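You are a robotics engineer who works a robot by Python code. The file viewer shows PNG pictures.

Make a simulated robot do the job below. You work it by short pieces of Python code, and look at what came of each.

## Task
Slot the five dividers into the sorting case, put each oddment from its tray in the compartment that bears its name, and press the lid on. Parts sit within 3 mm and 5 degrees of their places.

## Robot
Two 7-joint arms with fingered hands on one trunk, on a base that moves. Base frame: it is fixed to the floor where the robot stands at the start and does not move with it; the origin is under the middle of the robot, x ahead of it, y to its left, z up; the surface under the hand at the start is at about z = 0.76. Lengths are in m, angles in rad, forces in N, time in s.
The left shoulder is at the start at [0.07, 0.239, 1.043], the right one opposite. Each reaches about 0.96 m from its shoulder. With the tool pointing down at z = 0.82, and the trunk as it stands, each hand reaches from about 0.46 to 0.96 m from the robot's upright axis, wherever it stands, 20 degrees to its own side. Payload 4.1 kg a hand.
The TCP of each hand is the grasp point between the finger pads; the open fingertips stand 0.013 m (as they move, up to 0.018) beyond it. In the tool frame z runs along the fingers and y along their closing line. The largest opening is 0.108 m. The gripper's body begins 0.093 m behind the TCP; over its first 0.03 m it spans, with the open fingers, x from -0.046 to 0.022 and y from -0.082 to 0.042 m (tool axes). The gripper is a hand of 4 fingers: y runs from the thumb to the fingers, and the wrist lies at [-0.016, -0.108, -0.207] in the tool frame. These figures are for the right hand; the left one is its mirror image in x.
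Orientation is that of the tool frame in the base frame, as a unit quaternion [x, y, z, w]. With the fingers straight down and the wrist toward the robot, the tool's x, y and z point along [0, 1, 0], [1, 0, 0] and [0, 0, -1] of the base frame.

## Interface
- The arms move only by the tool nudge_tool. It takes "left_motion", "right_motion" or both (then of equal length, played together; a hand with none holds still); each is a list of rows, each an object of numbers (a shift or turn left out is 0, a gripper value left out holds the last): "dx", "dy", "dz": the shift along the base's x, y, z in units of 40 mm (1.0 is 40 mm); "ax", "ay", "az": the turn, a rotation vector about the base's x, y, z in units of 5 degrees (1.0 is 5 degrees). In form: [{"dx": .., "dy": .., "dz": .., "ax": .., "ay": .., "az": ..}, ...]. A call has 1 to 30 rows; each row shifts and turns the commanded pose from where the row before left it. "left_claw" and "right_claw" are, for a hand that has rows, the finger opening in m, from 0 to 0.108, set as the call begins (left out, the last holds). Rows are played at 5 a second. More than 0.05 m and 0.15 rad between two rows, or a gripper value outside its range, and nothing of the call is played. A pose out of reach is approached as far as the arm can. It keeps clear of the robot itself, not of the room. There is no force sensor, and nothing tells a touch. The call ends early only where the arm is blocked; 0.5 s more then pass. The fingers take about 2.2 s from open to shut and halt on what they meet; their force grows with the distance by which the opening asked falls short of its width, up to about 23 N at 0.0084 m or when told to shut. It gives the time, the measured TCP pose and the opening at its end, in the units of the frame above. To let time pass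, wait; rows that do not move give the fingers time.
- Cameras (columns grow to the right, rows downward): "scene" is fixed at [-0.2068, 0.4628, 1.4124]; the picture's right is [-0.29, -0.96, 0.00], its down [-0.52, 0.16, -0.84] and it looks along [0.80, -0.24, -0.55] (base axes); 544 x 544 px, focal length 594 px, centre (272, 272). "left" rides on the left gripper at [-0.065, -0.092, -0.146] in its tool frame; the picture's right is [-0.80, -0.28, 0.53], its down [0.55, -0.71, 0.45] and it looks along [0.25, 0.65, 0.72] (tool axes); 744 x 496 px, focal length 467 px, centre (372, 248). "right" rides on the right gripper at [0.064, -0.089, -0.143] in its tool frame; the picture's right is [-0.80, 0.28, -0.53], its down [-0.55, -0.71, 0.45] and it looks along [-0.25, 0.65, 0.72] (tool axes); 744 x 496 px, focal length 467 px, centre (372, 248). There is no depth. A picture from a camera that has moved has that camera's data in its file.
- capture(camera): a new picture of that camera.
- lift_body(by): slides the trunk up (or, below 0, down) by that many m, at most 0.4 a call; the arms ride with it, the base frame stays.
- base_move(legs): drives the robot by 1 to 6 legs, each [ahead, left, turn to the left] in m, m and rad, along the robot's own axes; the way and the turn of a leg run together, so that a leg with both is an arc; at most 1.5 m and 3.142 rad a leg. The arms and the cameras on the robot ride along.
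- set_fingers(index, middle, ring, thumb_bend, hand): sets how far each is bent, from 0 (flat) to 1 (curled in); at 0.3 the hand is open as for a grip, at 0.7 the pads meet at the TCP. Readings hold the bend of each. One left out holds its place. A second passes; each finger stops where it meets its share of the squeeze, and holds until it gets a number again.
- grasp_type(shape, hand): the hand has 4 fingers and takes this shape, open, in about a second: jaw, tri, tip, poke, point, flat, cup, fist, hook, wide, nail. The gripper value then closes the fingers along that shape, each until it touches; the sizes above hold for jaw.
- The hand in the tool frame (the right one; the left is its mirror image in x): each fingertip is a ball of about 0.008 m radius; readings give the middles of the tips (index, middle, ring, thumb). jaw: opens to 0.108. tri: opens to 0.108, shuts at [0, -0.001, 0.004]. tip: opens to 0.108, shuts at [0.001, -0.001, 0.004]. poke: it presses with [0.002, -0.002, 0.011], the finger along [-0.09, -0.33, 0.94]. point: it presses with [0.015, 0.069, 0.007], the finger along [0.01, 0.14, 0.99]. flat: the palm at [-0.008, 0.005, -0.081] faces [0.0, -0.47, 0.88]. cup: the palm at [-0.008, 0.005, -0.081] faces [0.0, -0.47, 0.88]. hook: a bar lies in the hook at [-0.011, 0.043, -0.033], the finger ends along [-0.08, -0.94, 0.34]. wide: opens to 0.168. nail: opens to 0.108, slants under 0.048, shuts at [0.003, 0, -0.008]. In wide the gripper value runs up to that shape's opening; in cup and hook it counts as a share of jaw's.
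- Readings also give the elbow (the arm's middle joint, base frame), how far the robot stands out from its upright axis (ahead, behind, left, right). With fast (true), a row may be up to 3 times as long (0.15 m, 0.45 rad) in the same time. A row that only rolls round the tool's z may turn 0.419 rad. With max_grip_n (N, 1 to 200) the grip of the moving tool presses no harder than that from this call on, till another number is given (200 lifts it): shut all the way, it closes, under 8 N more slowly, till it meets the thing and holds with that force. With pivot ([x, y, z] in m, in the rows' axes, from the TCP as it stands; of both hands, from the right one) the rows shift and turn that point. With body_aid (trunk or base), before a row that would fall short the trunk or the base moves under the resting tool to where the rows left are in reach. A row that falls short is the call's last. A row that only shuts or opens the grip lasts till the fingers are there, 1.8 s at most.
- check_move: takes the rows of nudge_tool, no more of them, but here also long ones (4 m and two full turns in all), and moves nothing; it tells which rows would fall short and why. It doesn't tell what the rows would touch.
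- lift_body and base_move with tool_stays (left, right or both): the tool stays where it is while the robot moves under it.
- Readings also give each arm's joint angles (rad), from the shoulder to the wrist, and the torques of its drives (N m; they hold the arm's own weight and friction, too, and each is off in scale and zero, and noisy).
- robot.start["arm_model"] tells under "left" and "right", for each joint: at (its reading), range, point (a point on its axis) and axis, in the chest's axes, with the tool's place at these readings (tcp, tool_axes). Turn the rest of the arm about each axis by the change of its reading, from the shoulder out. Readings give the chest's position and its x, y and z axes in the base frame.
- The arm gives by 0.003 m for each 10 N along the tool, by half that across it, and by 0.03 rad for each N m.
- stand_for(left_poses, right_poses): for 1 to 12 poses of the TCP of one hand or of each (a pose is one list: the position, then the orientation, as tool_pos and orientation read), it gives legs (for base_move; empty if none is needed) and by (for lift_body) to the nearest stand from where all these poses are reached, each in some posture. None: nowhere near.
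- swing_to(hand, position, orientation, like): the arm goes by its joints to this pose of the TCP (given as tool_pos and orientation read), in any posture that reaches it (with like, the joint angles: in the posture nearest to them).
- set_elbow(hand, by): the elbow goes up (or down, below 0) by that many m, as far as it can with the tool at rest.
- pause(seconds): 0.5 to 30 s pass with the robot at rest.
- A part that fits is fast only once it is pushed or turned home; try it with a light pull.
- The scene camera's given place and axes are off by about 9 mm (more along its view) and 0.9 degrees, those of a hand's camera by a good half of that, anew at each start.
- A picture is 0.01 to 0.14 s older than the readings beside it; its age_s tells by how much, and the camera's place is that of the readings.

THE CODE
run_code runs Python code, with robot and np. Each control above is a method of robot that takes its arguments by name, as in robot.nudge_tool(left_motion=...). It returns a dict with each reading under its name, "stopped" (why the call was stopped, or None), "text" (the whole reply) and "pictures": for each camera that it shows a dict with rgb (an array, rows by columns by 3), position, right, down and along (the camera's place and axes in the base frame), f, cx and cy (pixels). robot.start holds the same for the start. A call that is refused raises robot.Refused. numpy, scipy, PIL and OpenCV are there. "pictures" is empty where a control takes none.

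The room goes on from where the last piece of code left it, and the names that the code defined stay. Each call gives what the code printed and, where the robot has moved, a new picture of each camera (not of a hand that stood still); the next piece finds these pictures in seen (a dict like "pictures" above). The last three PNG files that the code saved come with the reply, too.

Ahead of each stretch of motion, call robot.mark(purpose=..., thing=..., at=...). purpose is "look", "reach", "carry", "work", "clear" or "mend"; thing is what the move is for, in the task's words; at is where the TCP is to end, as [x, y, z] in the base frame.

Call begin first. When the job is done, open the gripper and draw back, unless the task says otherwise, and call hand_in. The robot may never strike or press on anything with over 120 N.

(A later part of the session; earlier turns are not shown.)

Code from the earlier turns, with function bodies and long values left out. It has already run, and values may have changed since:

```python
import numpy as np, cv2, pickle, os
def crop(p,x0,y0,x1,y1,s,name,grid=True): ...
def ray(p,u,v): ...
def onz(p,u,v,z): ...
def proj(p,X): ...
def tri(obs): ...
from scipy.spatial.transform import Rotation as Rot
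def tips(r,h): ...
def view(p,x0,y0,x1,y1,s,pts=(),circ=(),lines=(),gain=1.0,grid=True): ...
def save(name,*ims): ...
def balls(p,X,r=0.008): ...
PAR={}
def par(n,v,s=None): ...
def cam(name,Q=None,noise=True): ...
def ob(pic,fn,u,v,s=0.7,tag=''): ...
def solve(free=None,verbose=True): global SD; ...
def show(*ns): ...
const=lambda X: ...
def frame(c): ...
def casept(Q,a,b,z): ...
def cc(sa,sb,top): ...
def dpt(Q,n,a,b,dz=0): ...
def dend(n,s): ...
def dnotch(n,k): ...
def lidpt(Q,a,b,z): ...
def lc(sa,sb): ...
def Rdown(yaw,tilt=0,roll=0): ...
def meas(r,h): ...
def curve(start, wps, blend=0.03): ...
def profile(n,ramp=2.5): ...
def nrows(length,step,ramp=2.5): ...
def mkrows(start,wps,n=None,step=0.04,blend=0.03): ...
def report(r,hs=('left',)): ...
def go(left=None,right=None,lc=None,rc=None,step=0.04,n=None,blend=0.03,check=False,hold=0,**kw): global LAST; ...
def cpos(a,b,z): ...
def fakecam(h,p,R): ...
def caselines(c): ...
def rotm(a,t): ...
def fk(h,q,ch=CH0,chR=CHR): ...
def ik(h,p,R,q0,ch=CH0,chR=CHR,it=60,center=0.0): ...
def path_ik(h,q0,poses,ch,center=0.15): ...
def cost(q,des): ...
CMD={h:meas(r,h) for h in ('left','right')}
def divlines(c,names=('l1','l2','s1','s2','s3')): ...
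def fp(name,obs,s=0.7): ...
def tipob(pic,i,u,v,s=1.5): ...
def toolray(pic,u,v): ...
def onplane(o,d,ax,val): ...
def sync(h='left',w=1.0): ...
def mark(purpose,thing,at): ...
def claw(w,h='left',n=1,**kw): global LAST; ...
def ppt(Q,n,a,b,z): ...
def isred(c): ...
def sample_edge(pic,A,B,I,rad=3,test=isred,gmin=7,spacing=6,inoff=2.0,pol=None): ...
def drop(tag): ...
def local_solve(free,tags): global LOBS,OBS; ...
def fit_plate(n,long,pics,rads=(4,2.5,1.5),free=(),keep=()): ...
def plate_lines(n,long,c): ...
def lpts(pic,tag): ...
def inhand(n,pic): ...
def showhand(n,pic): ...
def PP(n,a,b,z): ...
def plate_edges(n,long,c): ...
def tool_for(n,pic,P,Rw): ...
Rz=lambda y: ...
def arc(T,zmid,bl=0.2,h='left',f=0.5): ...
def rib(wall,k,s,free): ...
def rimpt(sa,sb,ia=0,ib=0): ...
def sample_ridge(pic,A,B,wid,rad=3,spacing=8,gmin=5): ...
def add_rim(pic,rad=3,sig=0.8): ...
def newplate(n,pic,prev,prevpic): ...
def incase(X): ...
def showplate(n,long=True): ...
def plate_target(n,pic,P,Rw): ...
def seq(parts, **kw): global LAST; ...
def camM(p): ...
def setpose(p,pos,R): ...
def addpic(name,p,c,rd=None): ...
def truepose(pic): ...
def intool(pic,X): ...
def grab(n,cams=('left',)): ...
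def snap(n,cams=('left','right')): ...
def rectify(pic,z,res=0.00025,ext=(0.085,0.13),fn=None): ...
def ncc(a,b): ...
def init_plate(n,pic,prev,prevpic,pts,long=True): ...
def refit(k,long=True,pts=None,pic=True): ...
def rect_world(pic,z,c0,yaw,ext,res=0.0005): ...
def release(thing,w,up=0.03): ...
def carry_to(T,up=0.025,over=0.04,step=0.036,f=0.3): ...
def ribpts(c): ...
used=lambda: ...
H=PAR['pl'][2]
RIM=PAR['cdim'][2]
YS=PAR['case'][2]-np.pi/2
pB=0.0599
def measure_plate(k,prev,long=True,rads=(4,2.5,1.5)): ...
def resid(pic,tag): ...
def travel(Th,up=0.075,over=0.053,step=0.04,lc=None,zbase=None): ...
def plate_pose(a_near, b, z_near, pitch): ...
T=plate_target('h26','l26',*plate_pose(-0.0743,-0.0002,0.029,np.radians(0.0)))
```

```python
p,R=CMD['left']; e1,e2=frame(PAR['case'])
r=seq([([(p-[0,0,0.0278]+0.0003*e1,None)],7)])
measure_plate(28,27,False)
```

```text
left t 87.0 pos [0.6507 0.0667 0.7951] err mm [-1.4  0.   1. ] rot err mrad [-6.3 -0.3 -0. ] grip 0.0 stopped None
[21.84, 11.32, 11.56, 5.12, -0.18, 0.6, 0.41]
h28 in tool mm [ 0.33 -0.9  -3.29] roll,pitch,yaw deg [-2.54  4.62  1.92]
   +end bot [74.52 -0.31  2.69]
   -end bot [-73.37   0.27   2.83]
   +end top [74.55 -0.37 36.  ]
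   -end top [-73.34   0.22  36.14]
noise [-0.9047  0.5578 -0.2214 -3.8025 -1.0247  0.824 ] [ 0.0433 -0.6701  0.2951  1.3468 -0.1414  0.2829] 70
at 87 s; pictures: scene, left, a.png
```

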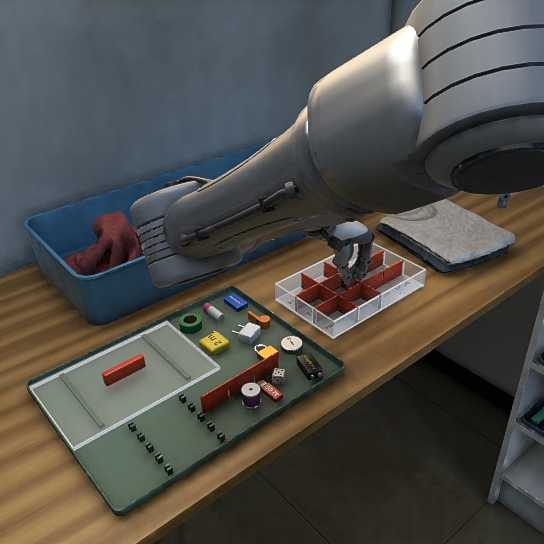

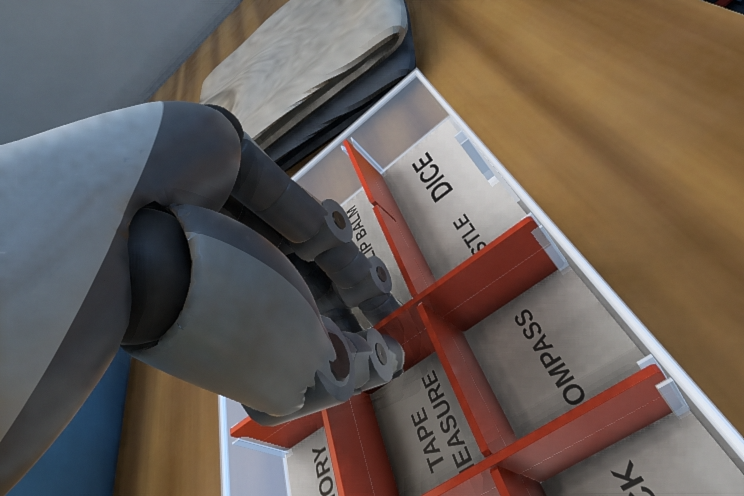

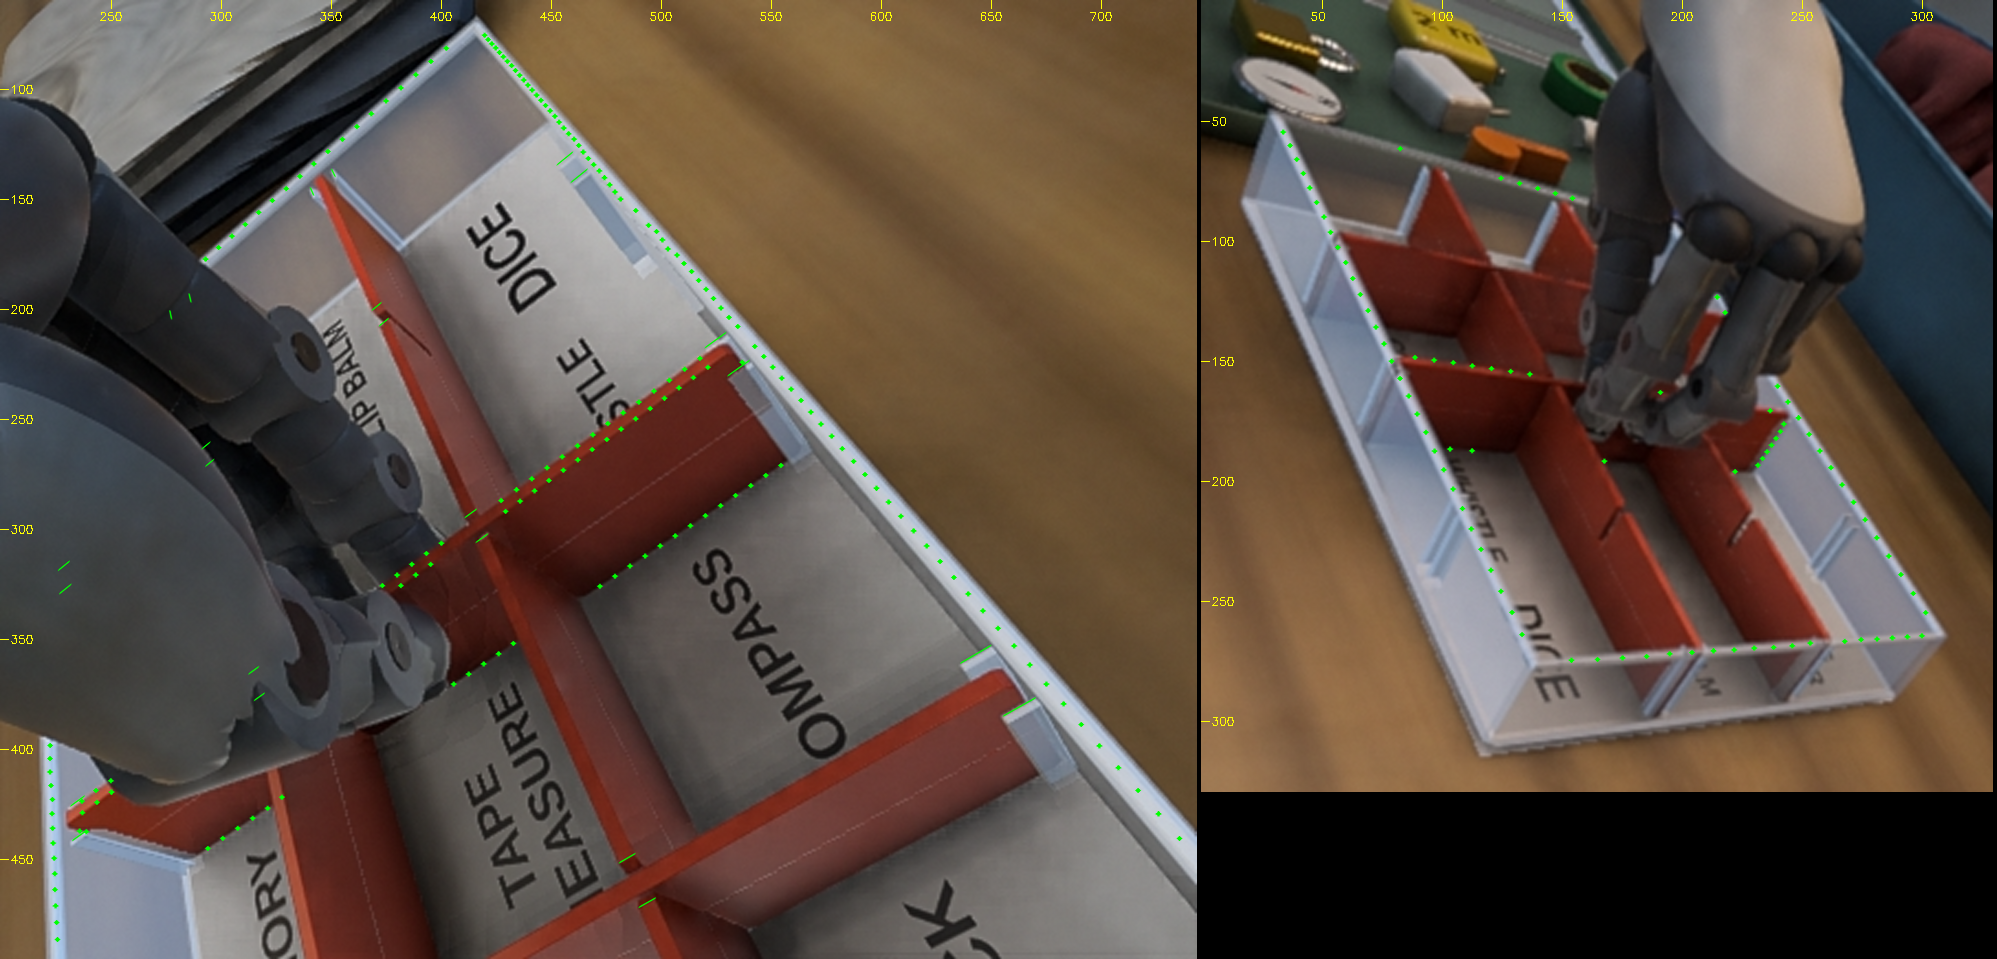

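```python
par('t2',np.r_[dpt(PAR,'s1',0,0),0,0,PAR['s1'][2]])
fit_plate('t2',False,['l15','l16','l21','l22'],rads=(5,3,2,1.5)); print(PAR['t2'],[len(lpts(p,'t2')) for p in ['l15','l16','l21','l22']]); drop('t2')
TH,e=tri([(cam('l15'),434.5,260),(cam('l21'),657.5,187.5),(cam('l22'),678.5,248.5),(cam('s0'),250.3,388.8)]); print(TH,e)
print('radius',[np.linalg.norm(onz(cam('l21'),u,v,TH[2])-TH).round(4) for u,v in[(615.5,192),(704.5,183),(655,222),(663,157)]])
e1,e2=frame([0,0,PAR['t2'][5]]); print('thread rel',(TH-PAR['t2'][:3])@e1,(TH-PAR['t2'][:3])@e2,TH[2]-PAR['t2'][2])
release('second short divider',0.010)
G=PAR['t2'][:3]+0.0015*e1-0.003*e2; RG=Rdown(PAR['t2'][5]-np.radians(2),-np.radians(1.5))
mark('reach','third short divider',G)
r=travel((G+[0,0,0.020],RG))
print(r['left_fingertips'])
snap(29,('left',))
par('h29',PAR['t2'])
fit_plate('h29',False,['l29'],rads=(7,5,3,2,1.5)); showhand('h29','l29'); print(PAR['h29'],len(lpts('l29','h29')))
save('a.png',view(cam('l29'),230,190,620,496,3,pts=lpts('l29','h29')))
```

```text
[0.4616 0.3301 0.7973 0.0134 0.0115 0.4334] [69, 62, 89, 73]
[0.4284 0.3227 0.7936] [array([-0.6, -1. ]), array([-1.4,  0.8]), array([ 2.3, -0.2]), array([-0.1,  0.2])]
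radius [np.float64(0.0134), np.float64(0.0145), np.float64(0.0144), np.float64(0.0141)]
thread rel -0.033227454054399724 0.00725225948069396 -0.0036269382675958584
left t 88.4 pos [0.652  0.067  0.8255] err mm [-0.1  0.3  1.4] rot err mrad [-4.7  2.  -0. ] grip 0.0103 stopped None
[23.24, 11.77, 12.38, 6.08, -0.33, 0.64, 0.55]
left t 92.5 pos [0.4619 0.3289 0.8165] err mm [-2.3  0.9 -0.8] rot err mrad [ 1.  -2.5 -1.5] grip 0.011 stopped None
[[-0.0108, 0.0116, 0.0042], [0.0096, 0.0126, 0.004], [0.0271, -0.0074, -0.0597], [-0.0001, -0.0125, 0.0037]]
h29 in tool mm [ 1.72 -1.61 19.16] roll,pitch,yaw deg [0.07 1.73 1.68]
[0.4601 0.3297 0.7979 0.0005 0.0034 0.4263] 88
at 93 s; pictures: scene, left, a.png
```

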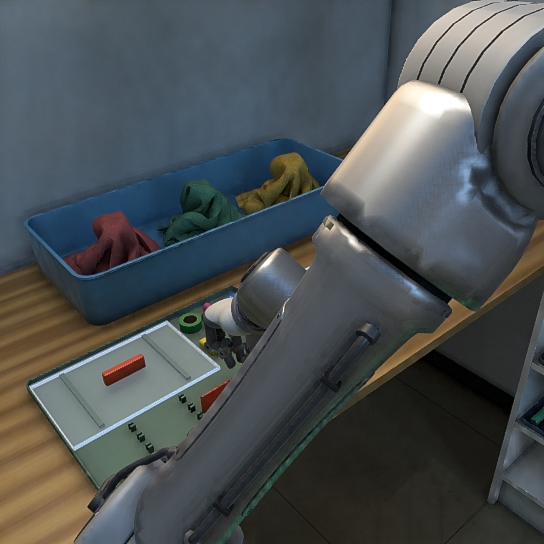

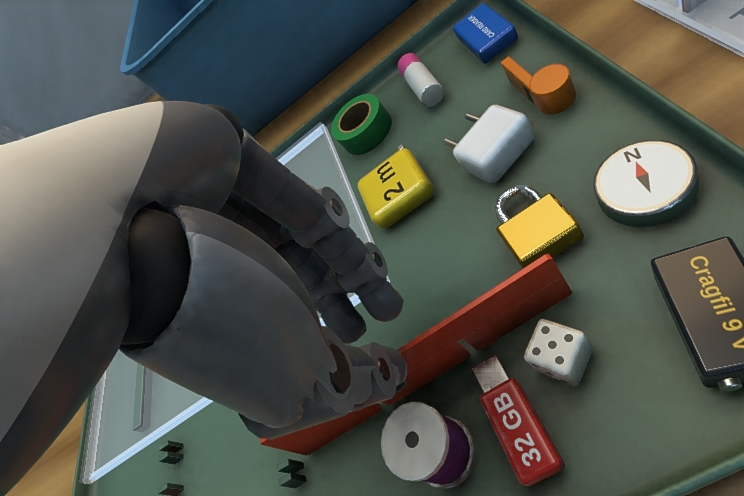

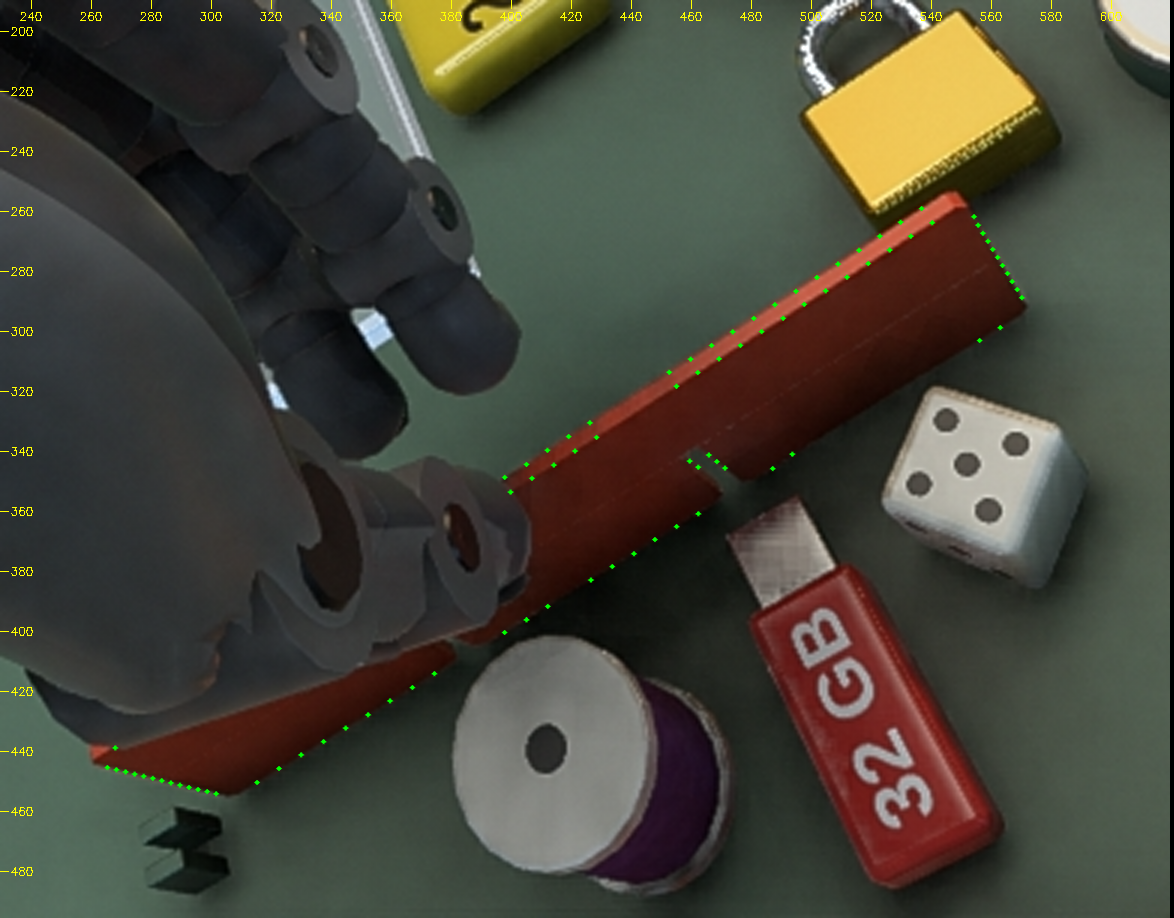

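```python
p,R=CMD['left']
r=seq([([(p+0.0005*e1-0.0013*e2+[0,0,-0.021],None)],6)])
r=claw(0.0)
mark('carry','third short divider',cpos(0,-pB,0.033))
r=go(left=[(CMD['left'][0]+[0,0,0.07],None)],step=0.022)
print(r['left_fingertips'])
snap(30,('left',))
newplate('h30','l30','h22','l22'); fit_plate('h30',False,['l30'],rads=(9,6,4,2.5,1.5)); showhand('h30','l30'); print(len(lpts('l30','h30')))
save('a.png',view(cam('l30'),200,180,600,496,3,pts=lpts('l30','h30')))
```

```text
left t 94.6 pos [0.4641 0.3267 0.796 ] err mm [-1.1 -0.4 -0.3] rot err mrad [-0.7 -1.4  2.9] grip 0.011 stopped None
[5.27, 14.52, 7.89, 9.53, -0.8, 0.31, 0.52]
left t 95.7 pos [0.4641 0.3268 0.7959] err mm [-1.1 -0.3 -0.4] rot err mrad [-0.7 -1.4  2.9] grip 0.0 stopped None
[[-0.0104, 0.005, 0.0043], [0.0085, 0.0066, 0.0039], [0.0272, -0.0077, -0.0629], [-0.0011, -0.0084, 0.0027]]
left t 97.4 pos [0.4657 0.3275 0.8659] err mm [ 0.5  0.4 -0.4] rot err mrad [-0.7 -1.4  2.9] grip 0.0 stopped None
[[-0.0088, 0.0062, 0.0044], [0.0094, 0.0066, 0.0031], [0.0271, -0.004, -0.0709], [-0.0011, -0.0084, 0.0027]]
h30 in tool mm [12.5   3.88  3.64] roll,pitch,yaw deg [-0.44  6.73 -0.82]
80
at 97 s; pictures: scene, left, a.png
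```

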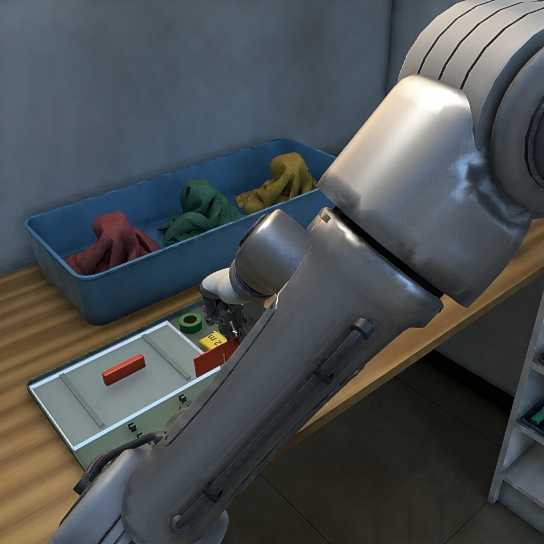

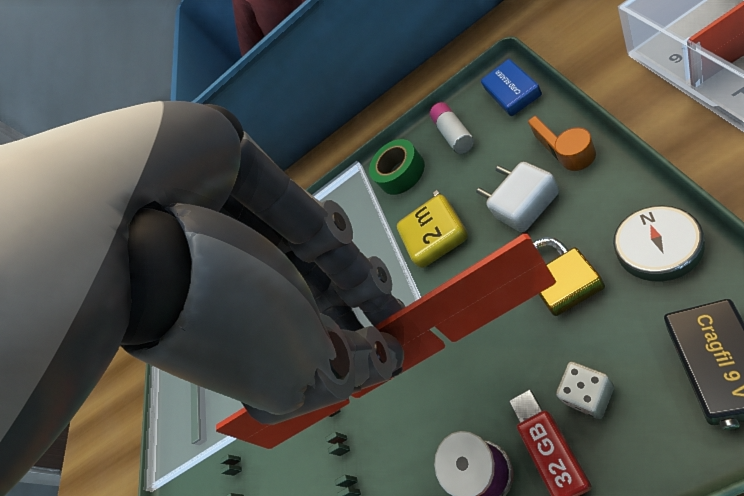

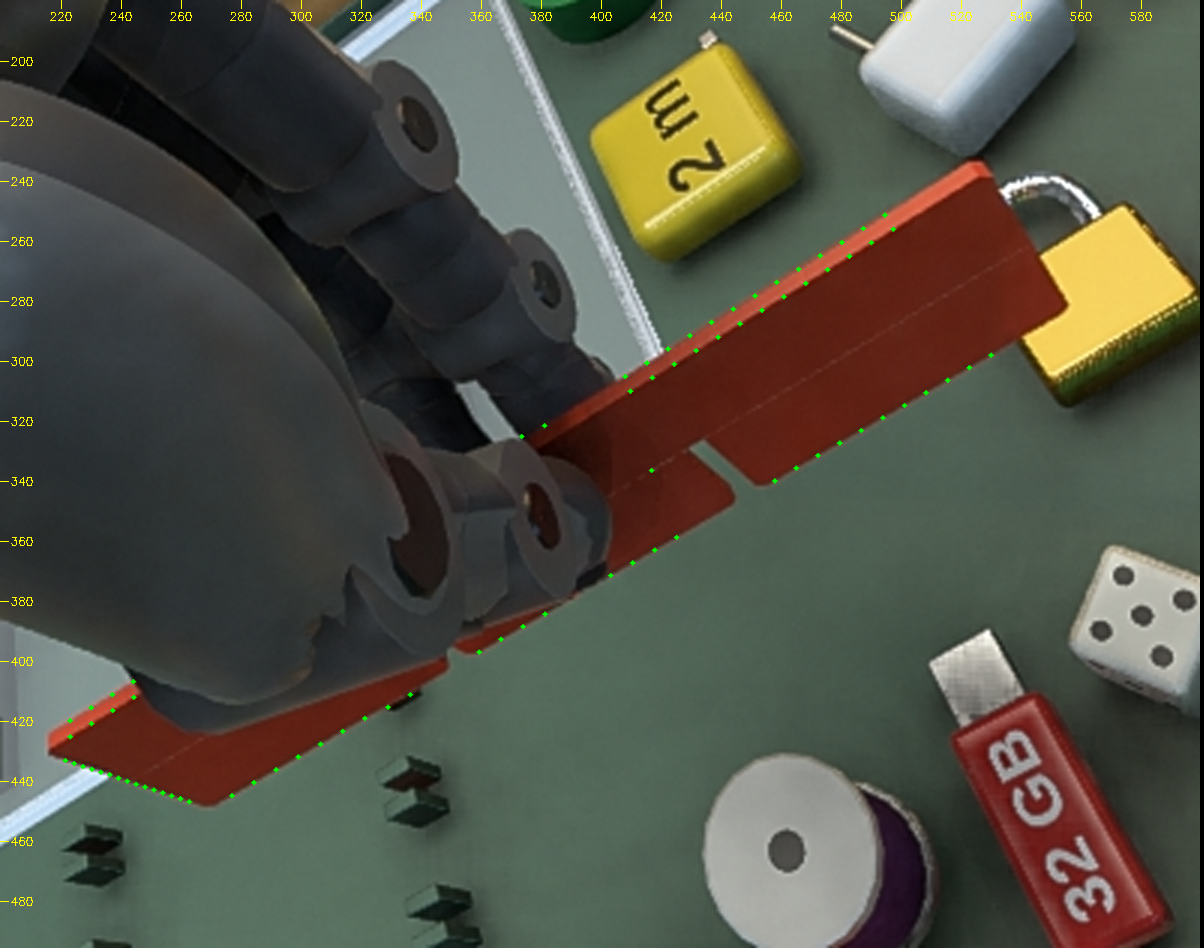

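```python
init_plate('h30','l30','h22','l22',[((-1,-1,0),529,234.5),((-1,-1,1),556,282.5),((-1,1,0),214.5,432),((-1,1,1),269,450),((-1,-.336,.5),432,327)],long=False)
T=tool_for('h30','l30',*plate_pose(-0.0725,-pB,RIM+0.004,np.radians(2.5)))
r=carry_to(T,over=0.04)
print(r['left_fingertips'])
measure_plate(31,30,False,rads=(6,4,2.5,1.5))
```

```text
h30 in tool mm [ 4.42 -0.3  -2.68] roll,pitch,yaw deg [0.89 5.05 0.08]
103
left t 102.3 pos [0.6712 0.0125 0.8392] err mm [0.1 1.3 0.8] rot err mrad [-5.5  0.   1.9] grip 0.0 stopped None
[[-0.0088, 0.0062, 0.0044], [0.0105, 0.0063, 0.0046], [0.0271, -0.004, -0.0709], [-0.0011, -0.0084, 0.0027]]
h31 in tool mm [ 4.56 -0.17 -2.24] roll,pitch,yaw deg [ 0.    5.54 -0.32]
   +end bot [ 75.2  -59.2   46.87]
   -end bot [-72.63 -58.24  42.96]
   +end top [ 74.32 -59.32  80.17]
   -end top [-73.51 -58.36  76.26]
noise [-0.003   0.6844  0.3146  0.3995 -0.3319  0.4398] [ 0.1812 -0.9286  0.4121  1.699  -0.6401 -0.488 ] 105
at 102 s; pictures: scene, left, a.png
```

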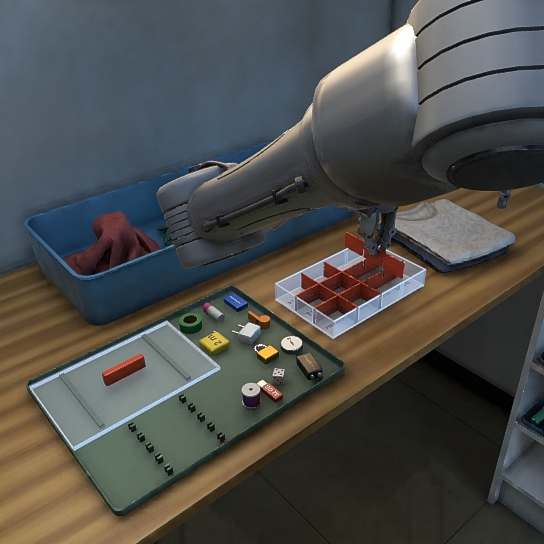

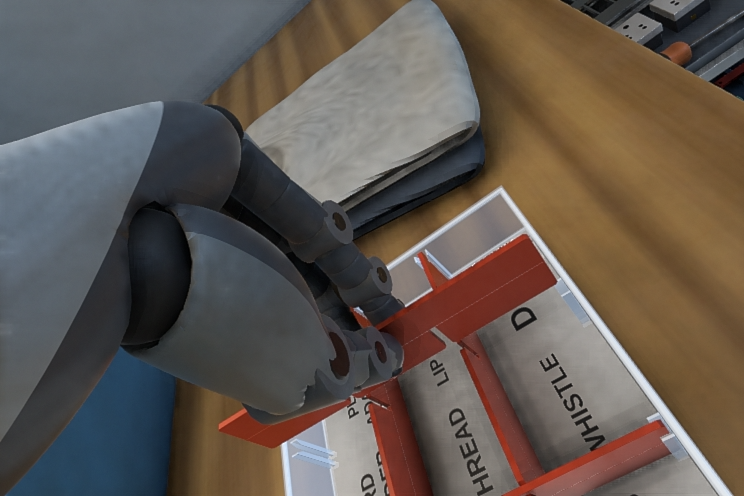

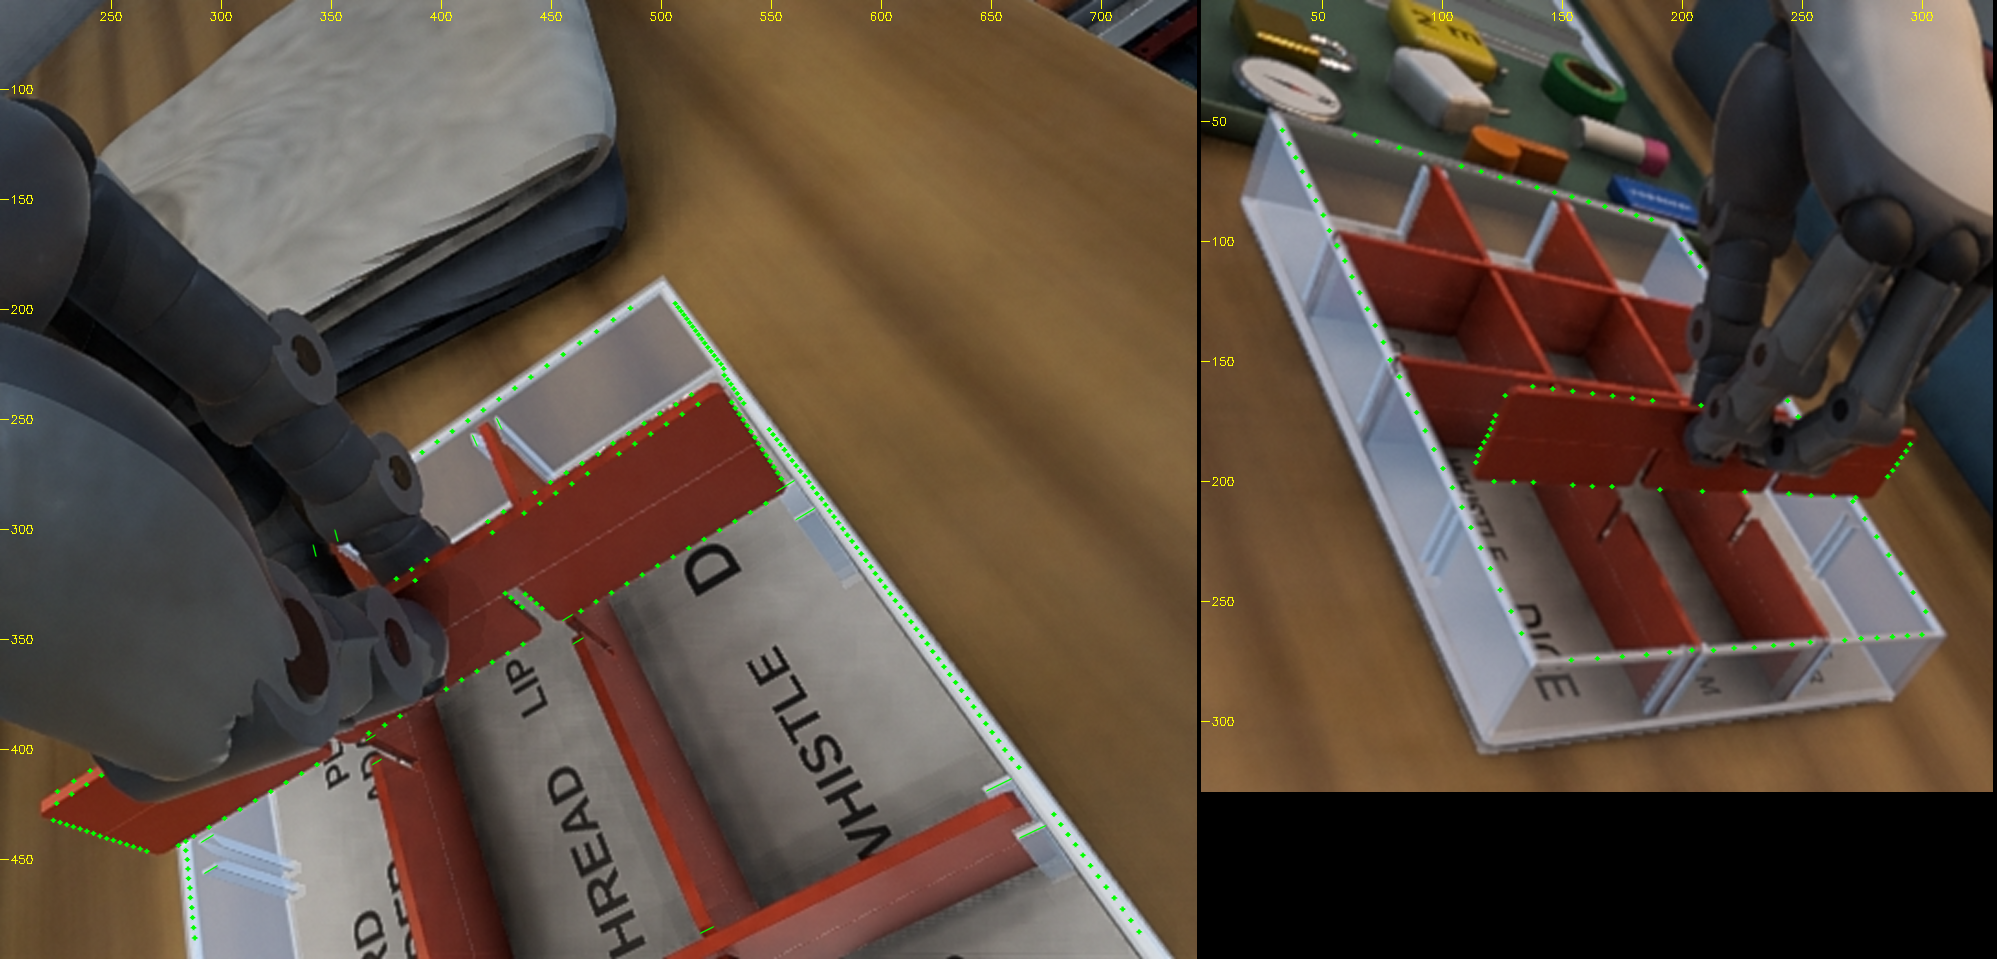

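```python
T1=plate_target('h31','l31',*plate_pose(-0.0729,-pB,0.036,np.radians(2.2)))
T2=plate_target('h31','l31',*plate_pose(-0.0741,-pB,0.034,np.radians(2.2)))
r=seq([([T1],3),([T2],1)])
measure_plate(32,31,False)
```

```text
left t 103.6 pos [0.6682 0.0087 0.8313] err mm [-1.6 -0.8  1. ] rot err mrad [-3.3 -3.2 -5.8] grip 0.0 stopped None
[22.5, 9.93, 12.15, 7.34, -0.24, 0.74, 0.61]
h32 in tool mm [ 4.63 -0.32 -2.38] roll,pitch,yaw deg [ 0.64  5.58 -0.46]
   +end bot [ 73.59 -60.85  42.07]
   -end bot [-74.07 -59.84  33.93]
   +end top [ 71.75 -60.9   75.33]
   -end top [-75.91 -59.88  67.19]
noise [-0.9217  1.6085  0.2933 -1.3398 -2.1751  0.0396] [ 0.0659 -0.9601  0.535   1.7013 -0.5925 -0.3978] 105
at 104 s; pictures: scene, left, a.png
```

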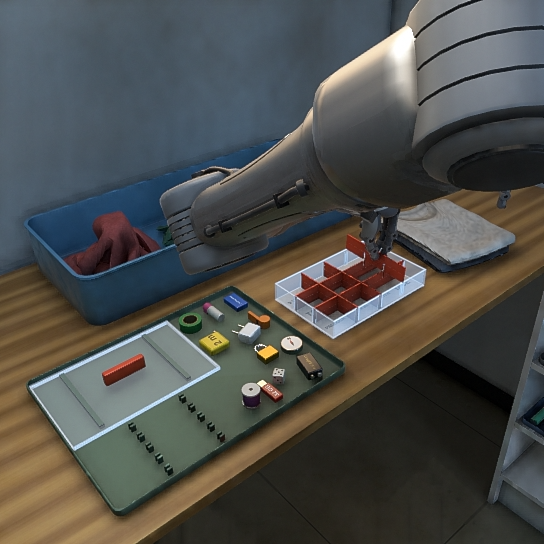

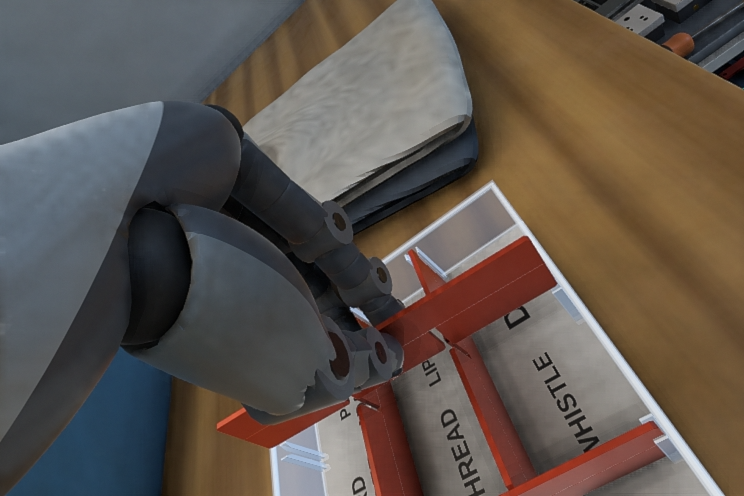

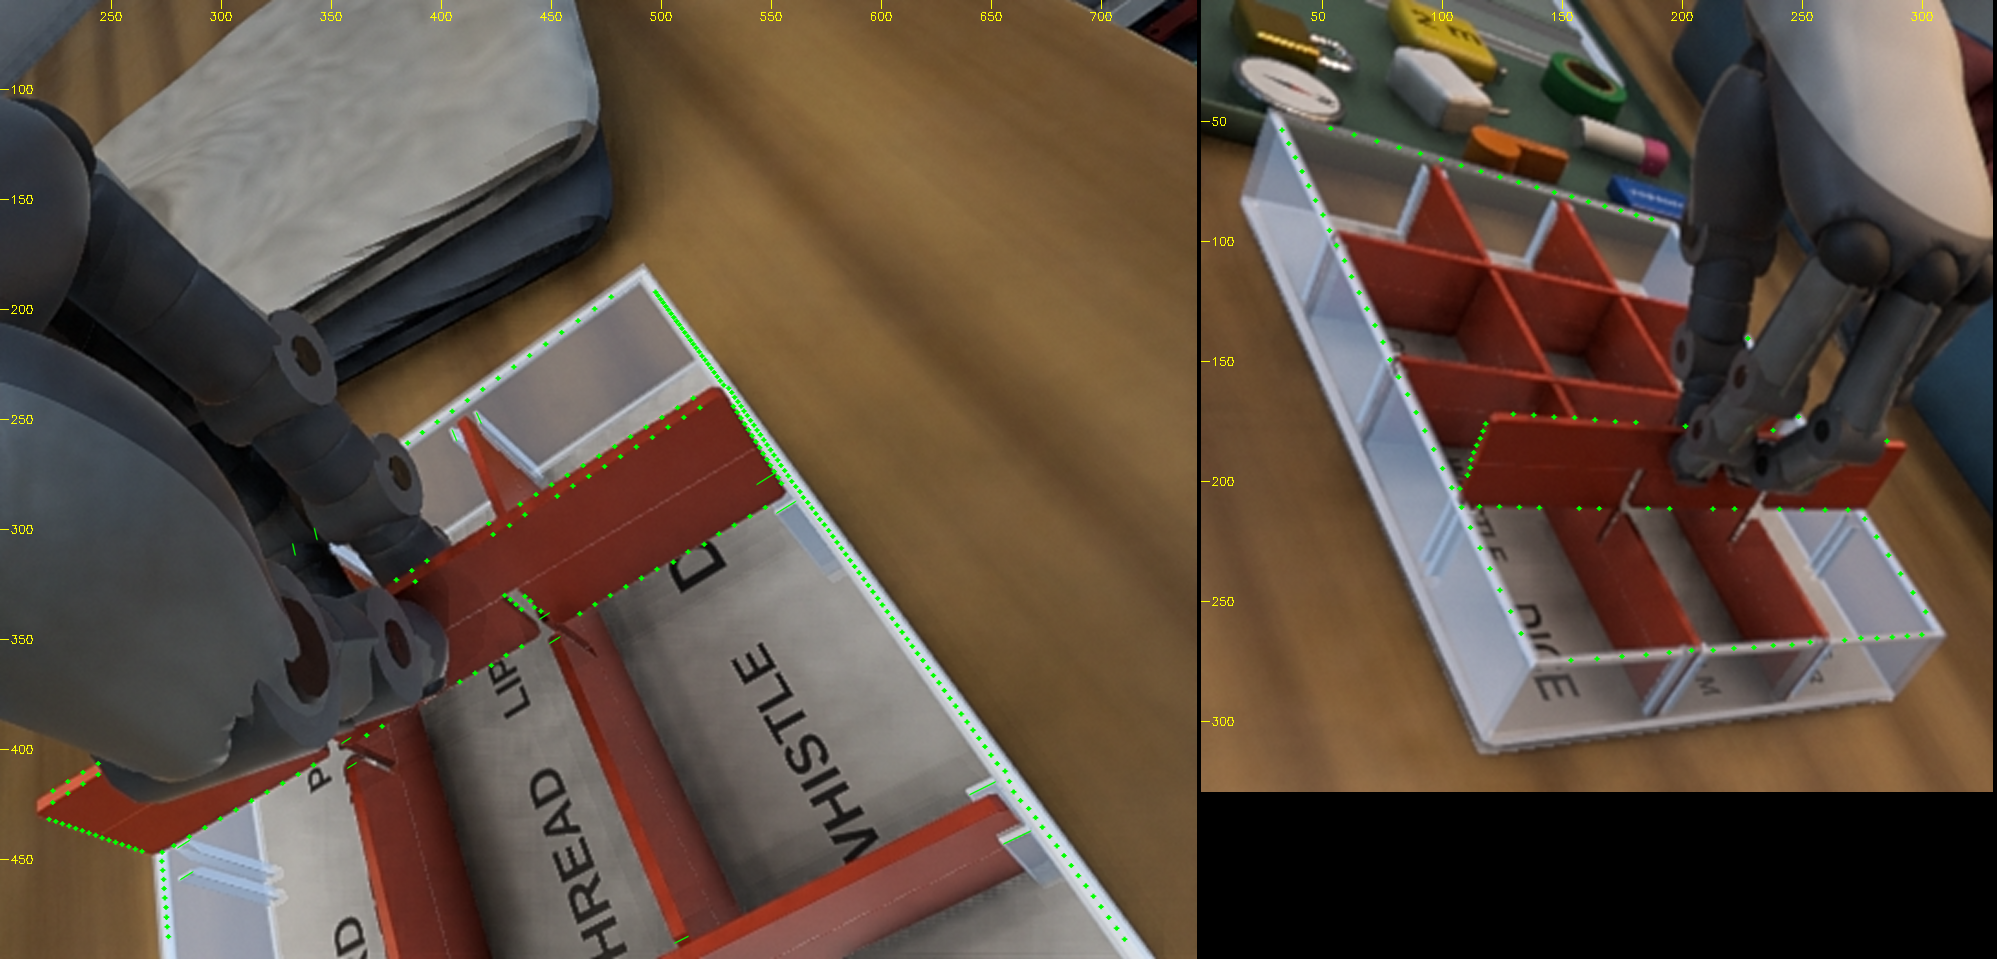

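```python
T=plate_target('h32','l32',*plate_pose(-0.0742,-pB,0.029,np.radians(0.2)))
r=go(left=[T],n=5)
measure_plate(33,32,False)
```

```text
left t 105.1 pos [0.6691 0.0109 0.8227] err mm [-2.   0.4  0.9] rot err mrad [-3.9 -3.2 -2.8] grip 0.0 stopped None
h33 in tool mm [ 4.6  -0.64 -2.64] roll,pitch,yaw deg [ 0.51  4.54 -0.7 ]
   +end bot [ 73.57 -59.81  29.61]
   -end bot [-74.32 -59.61  29.41]
   +end top [ 73.53 -59.2   62.91]
   -end top [-74.36 -59.    62.72]
noise [-1.3844  1.3907 -0.1442 -1.5962 -2.8815 -0.1419] [ 0.3065 -0.9239  0.322   1.8975 -0.3821 -0.6725] 96
at 105 s; pictures: scene, left, a.png
```

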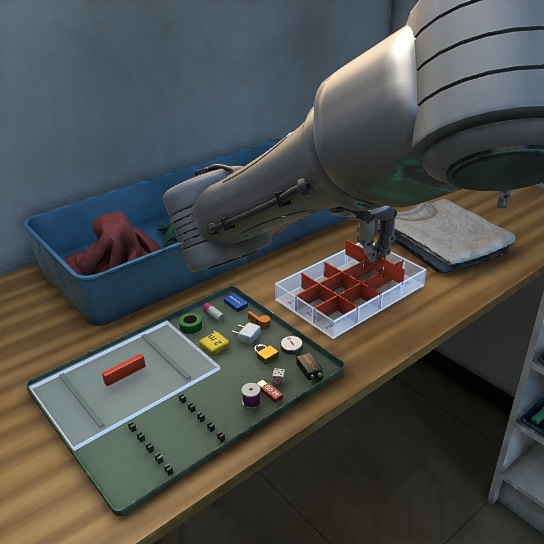

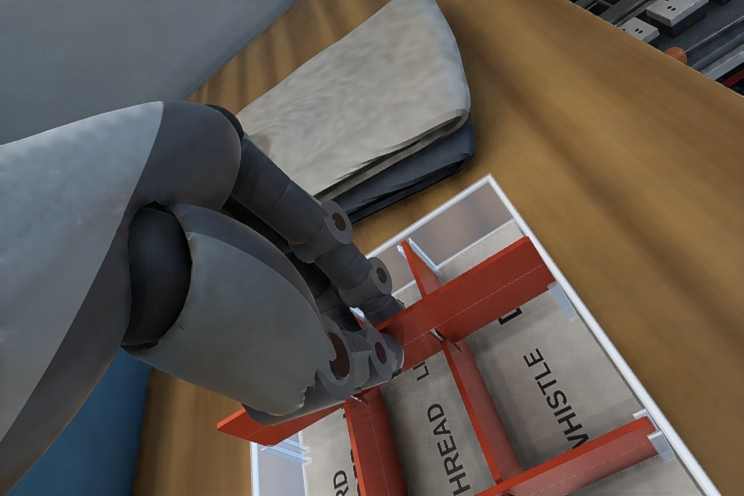

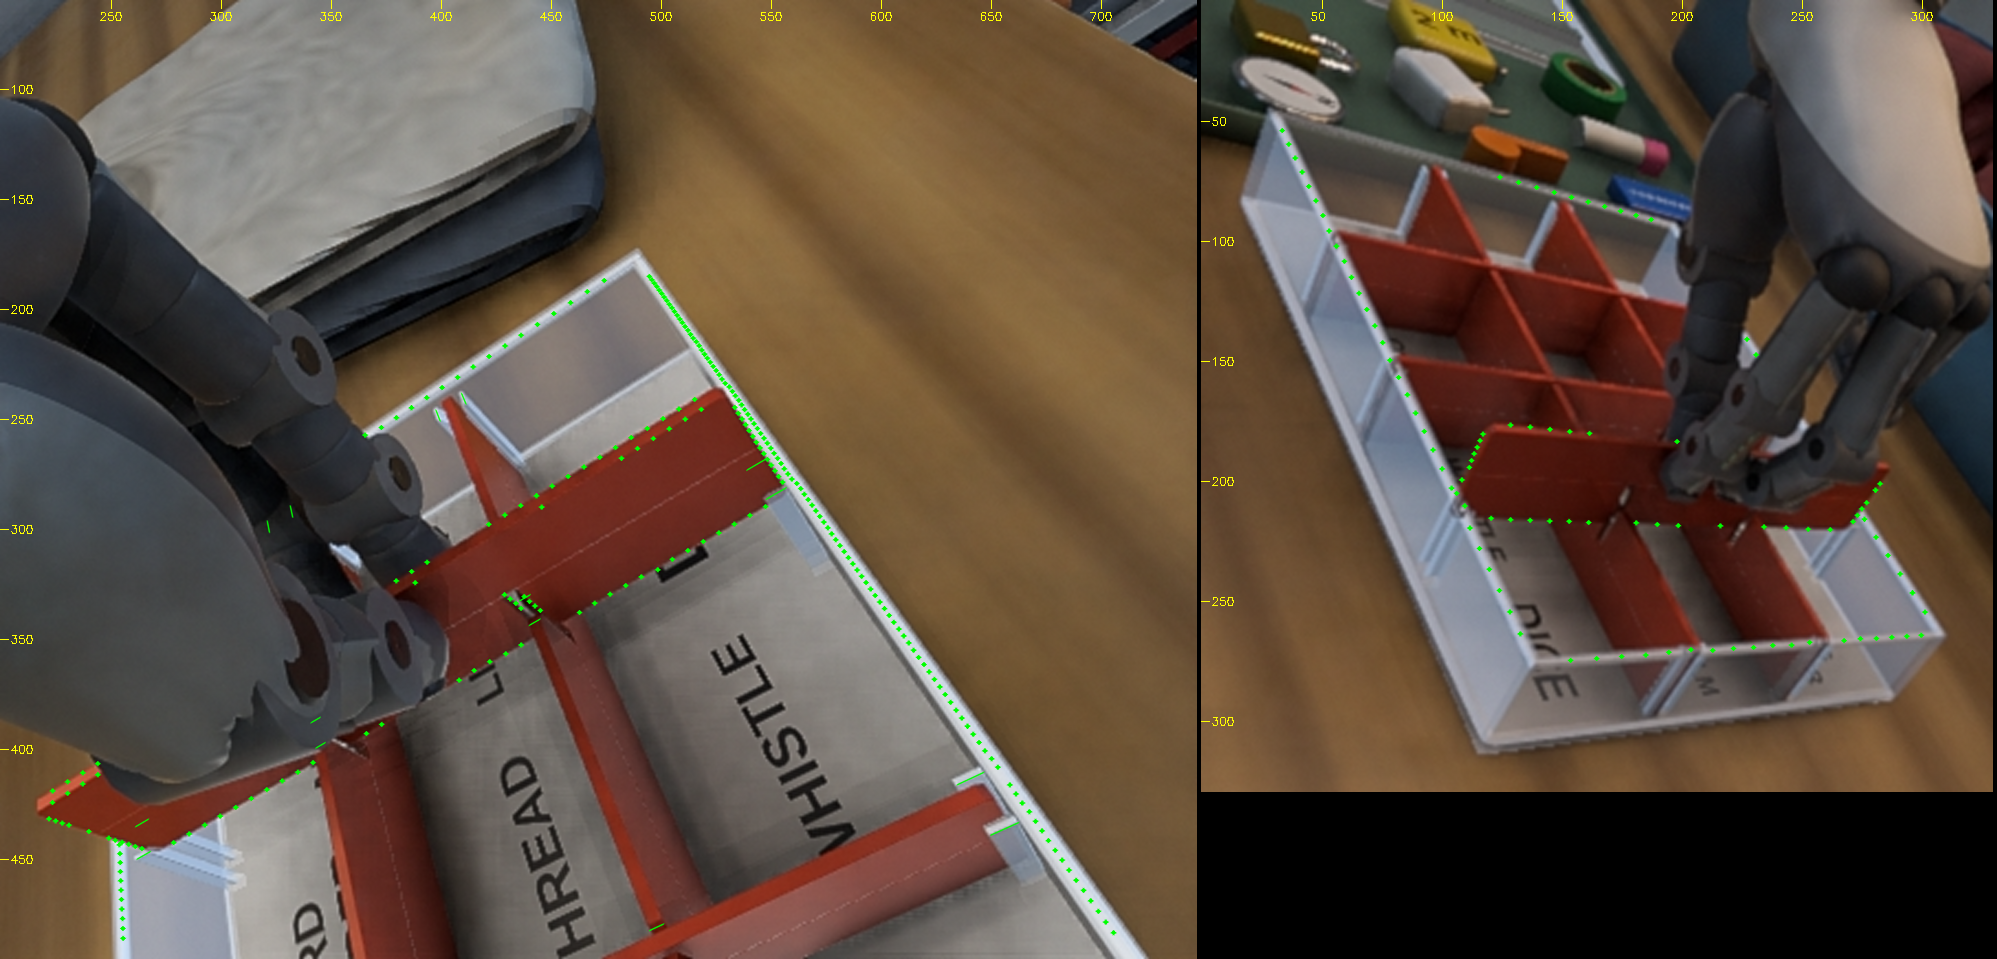

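```python
p,R=CMD['left']; e1,e2=frame(PAR['case'])
r=seq([([(p-[0,0,0.0285]+0.0003*e1-0.0005*e2,None)],7)])
measure_plate(34,33,False)
save('b.png',view(cam('l29'),320,0,744,250,4.5,gain=1.2))
save('c.png',view(cam('l29'),370,170,744,496,4.5,gain=1.3))
```

```text
left t 107.0 pos [0.6696 0.0107 0.7962] err mm [-2.   0.5  2.9] rot err mrad [-3.9 -3.2 -2.8] grip 0.0001 stopped None
[21.58, 9.95, 9.76, 4.44, -0.23, 0.3, 0.35]
h34 in tool mm [ 4.24 -0.29 -3.01] roll,pitch,yaw deg [ 0.76  6.29 -0.41]
   +end bot [ 74.1  -59.25   3.46]
   -end bot [-73.78 -59.82   2.99]
   +end top [ 74.   -59.64  36.77]
   -end top [-73.89 -60.2   36.3 ]
noise [-0.9629  0.9484  0.0986 -0.9675 -1.1754 -1.8943] [ 0.3147 -1.0041  0.1417  0.9766  0.0696 -0.8043] 69
at 107 s; pictures: scene, left, a.png, b.png, c.png
```

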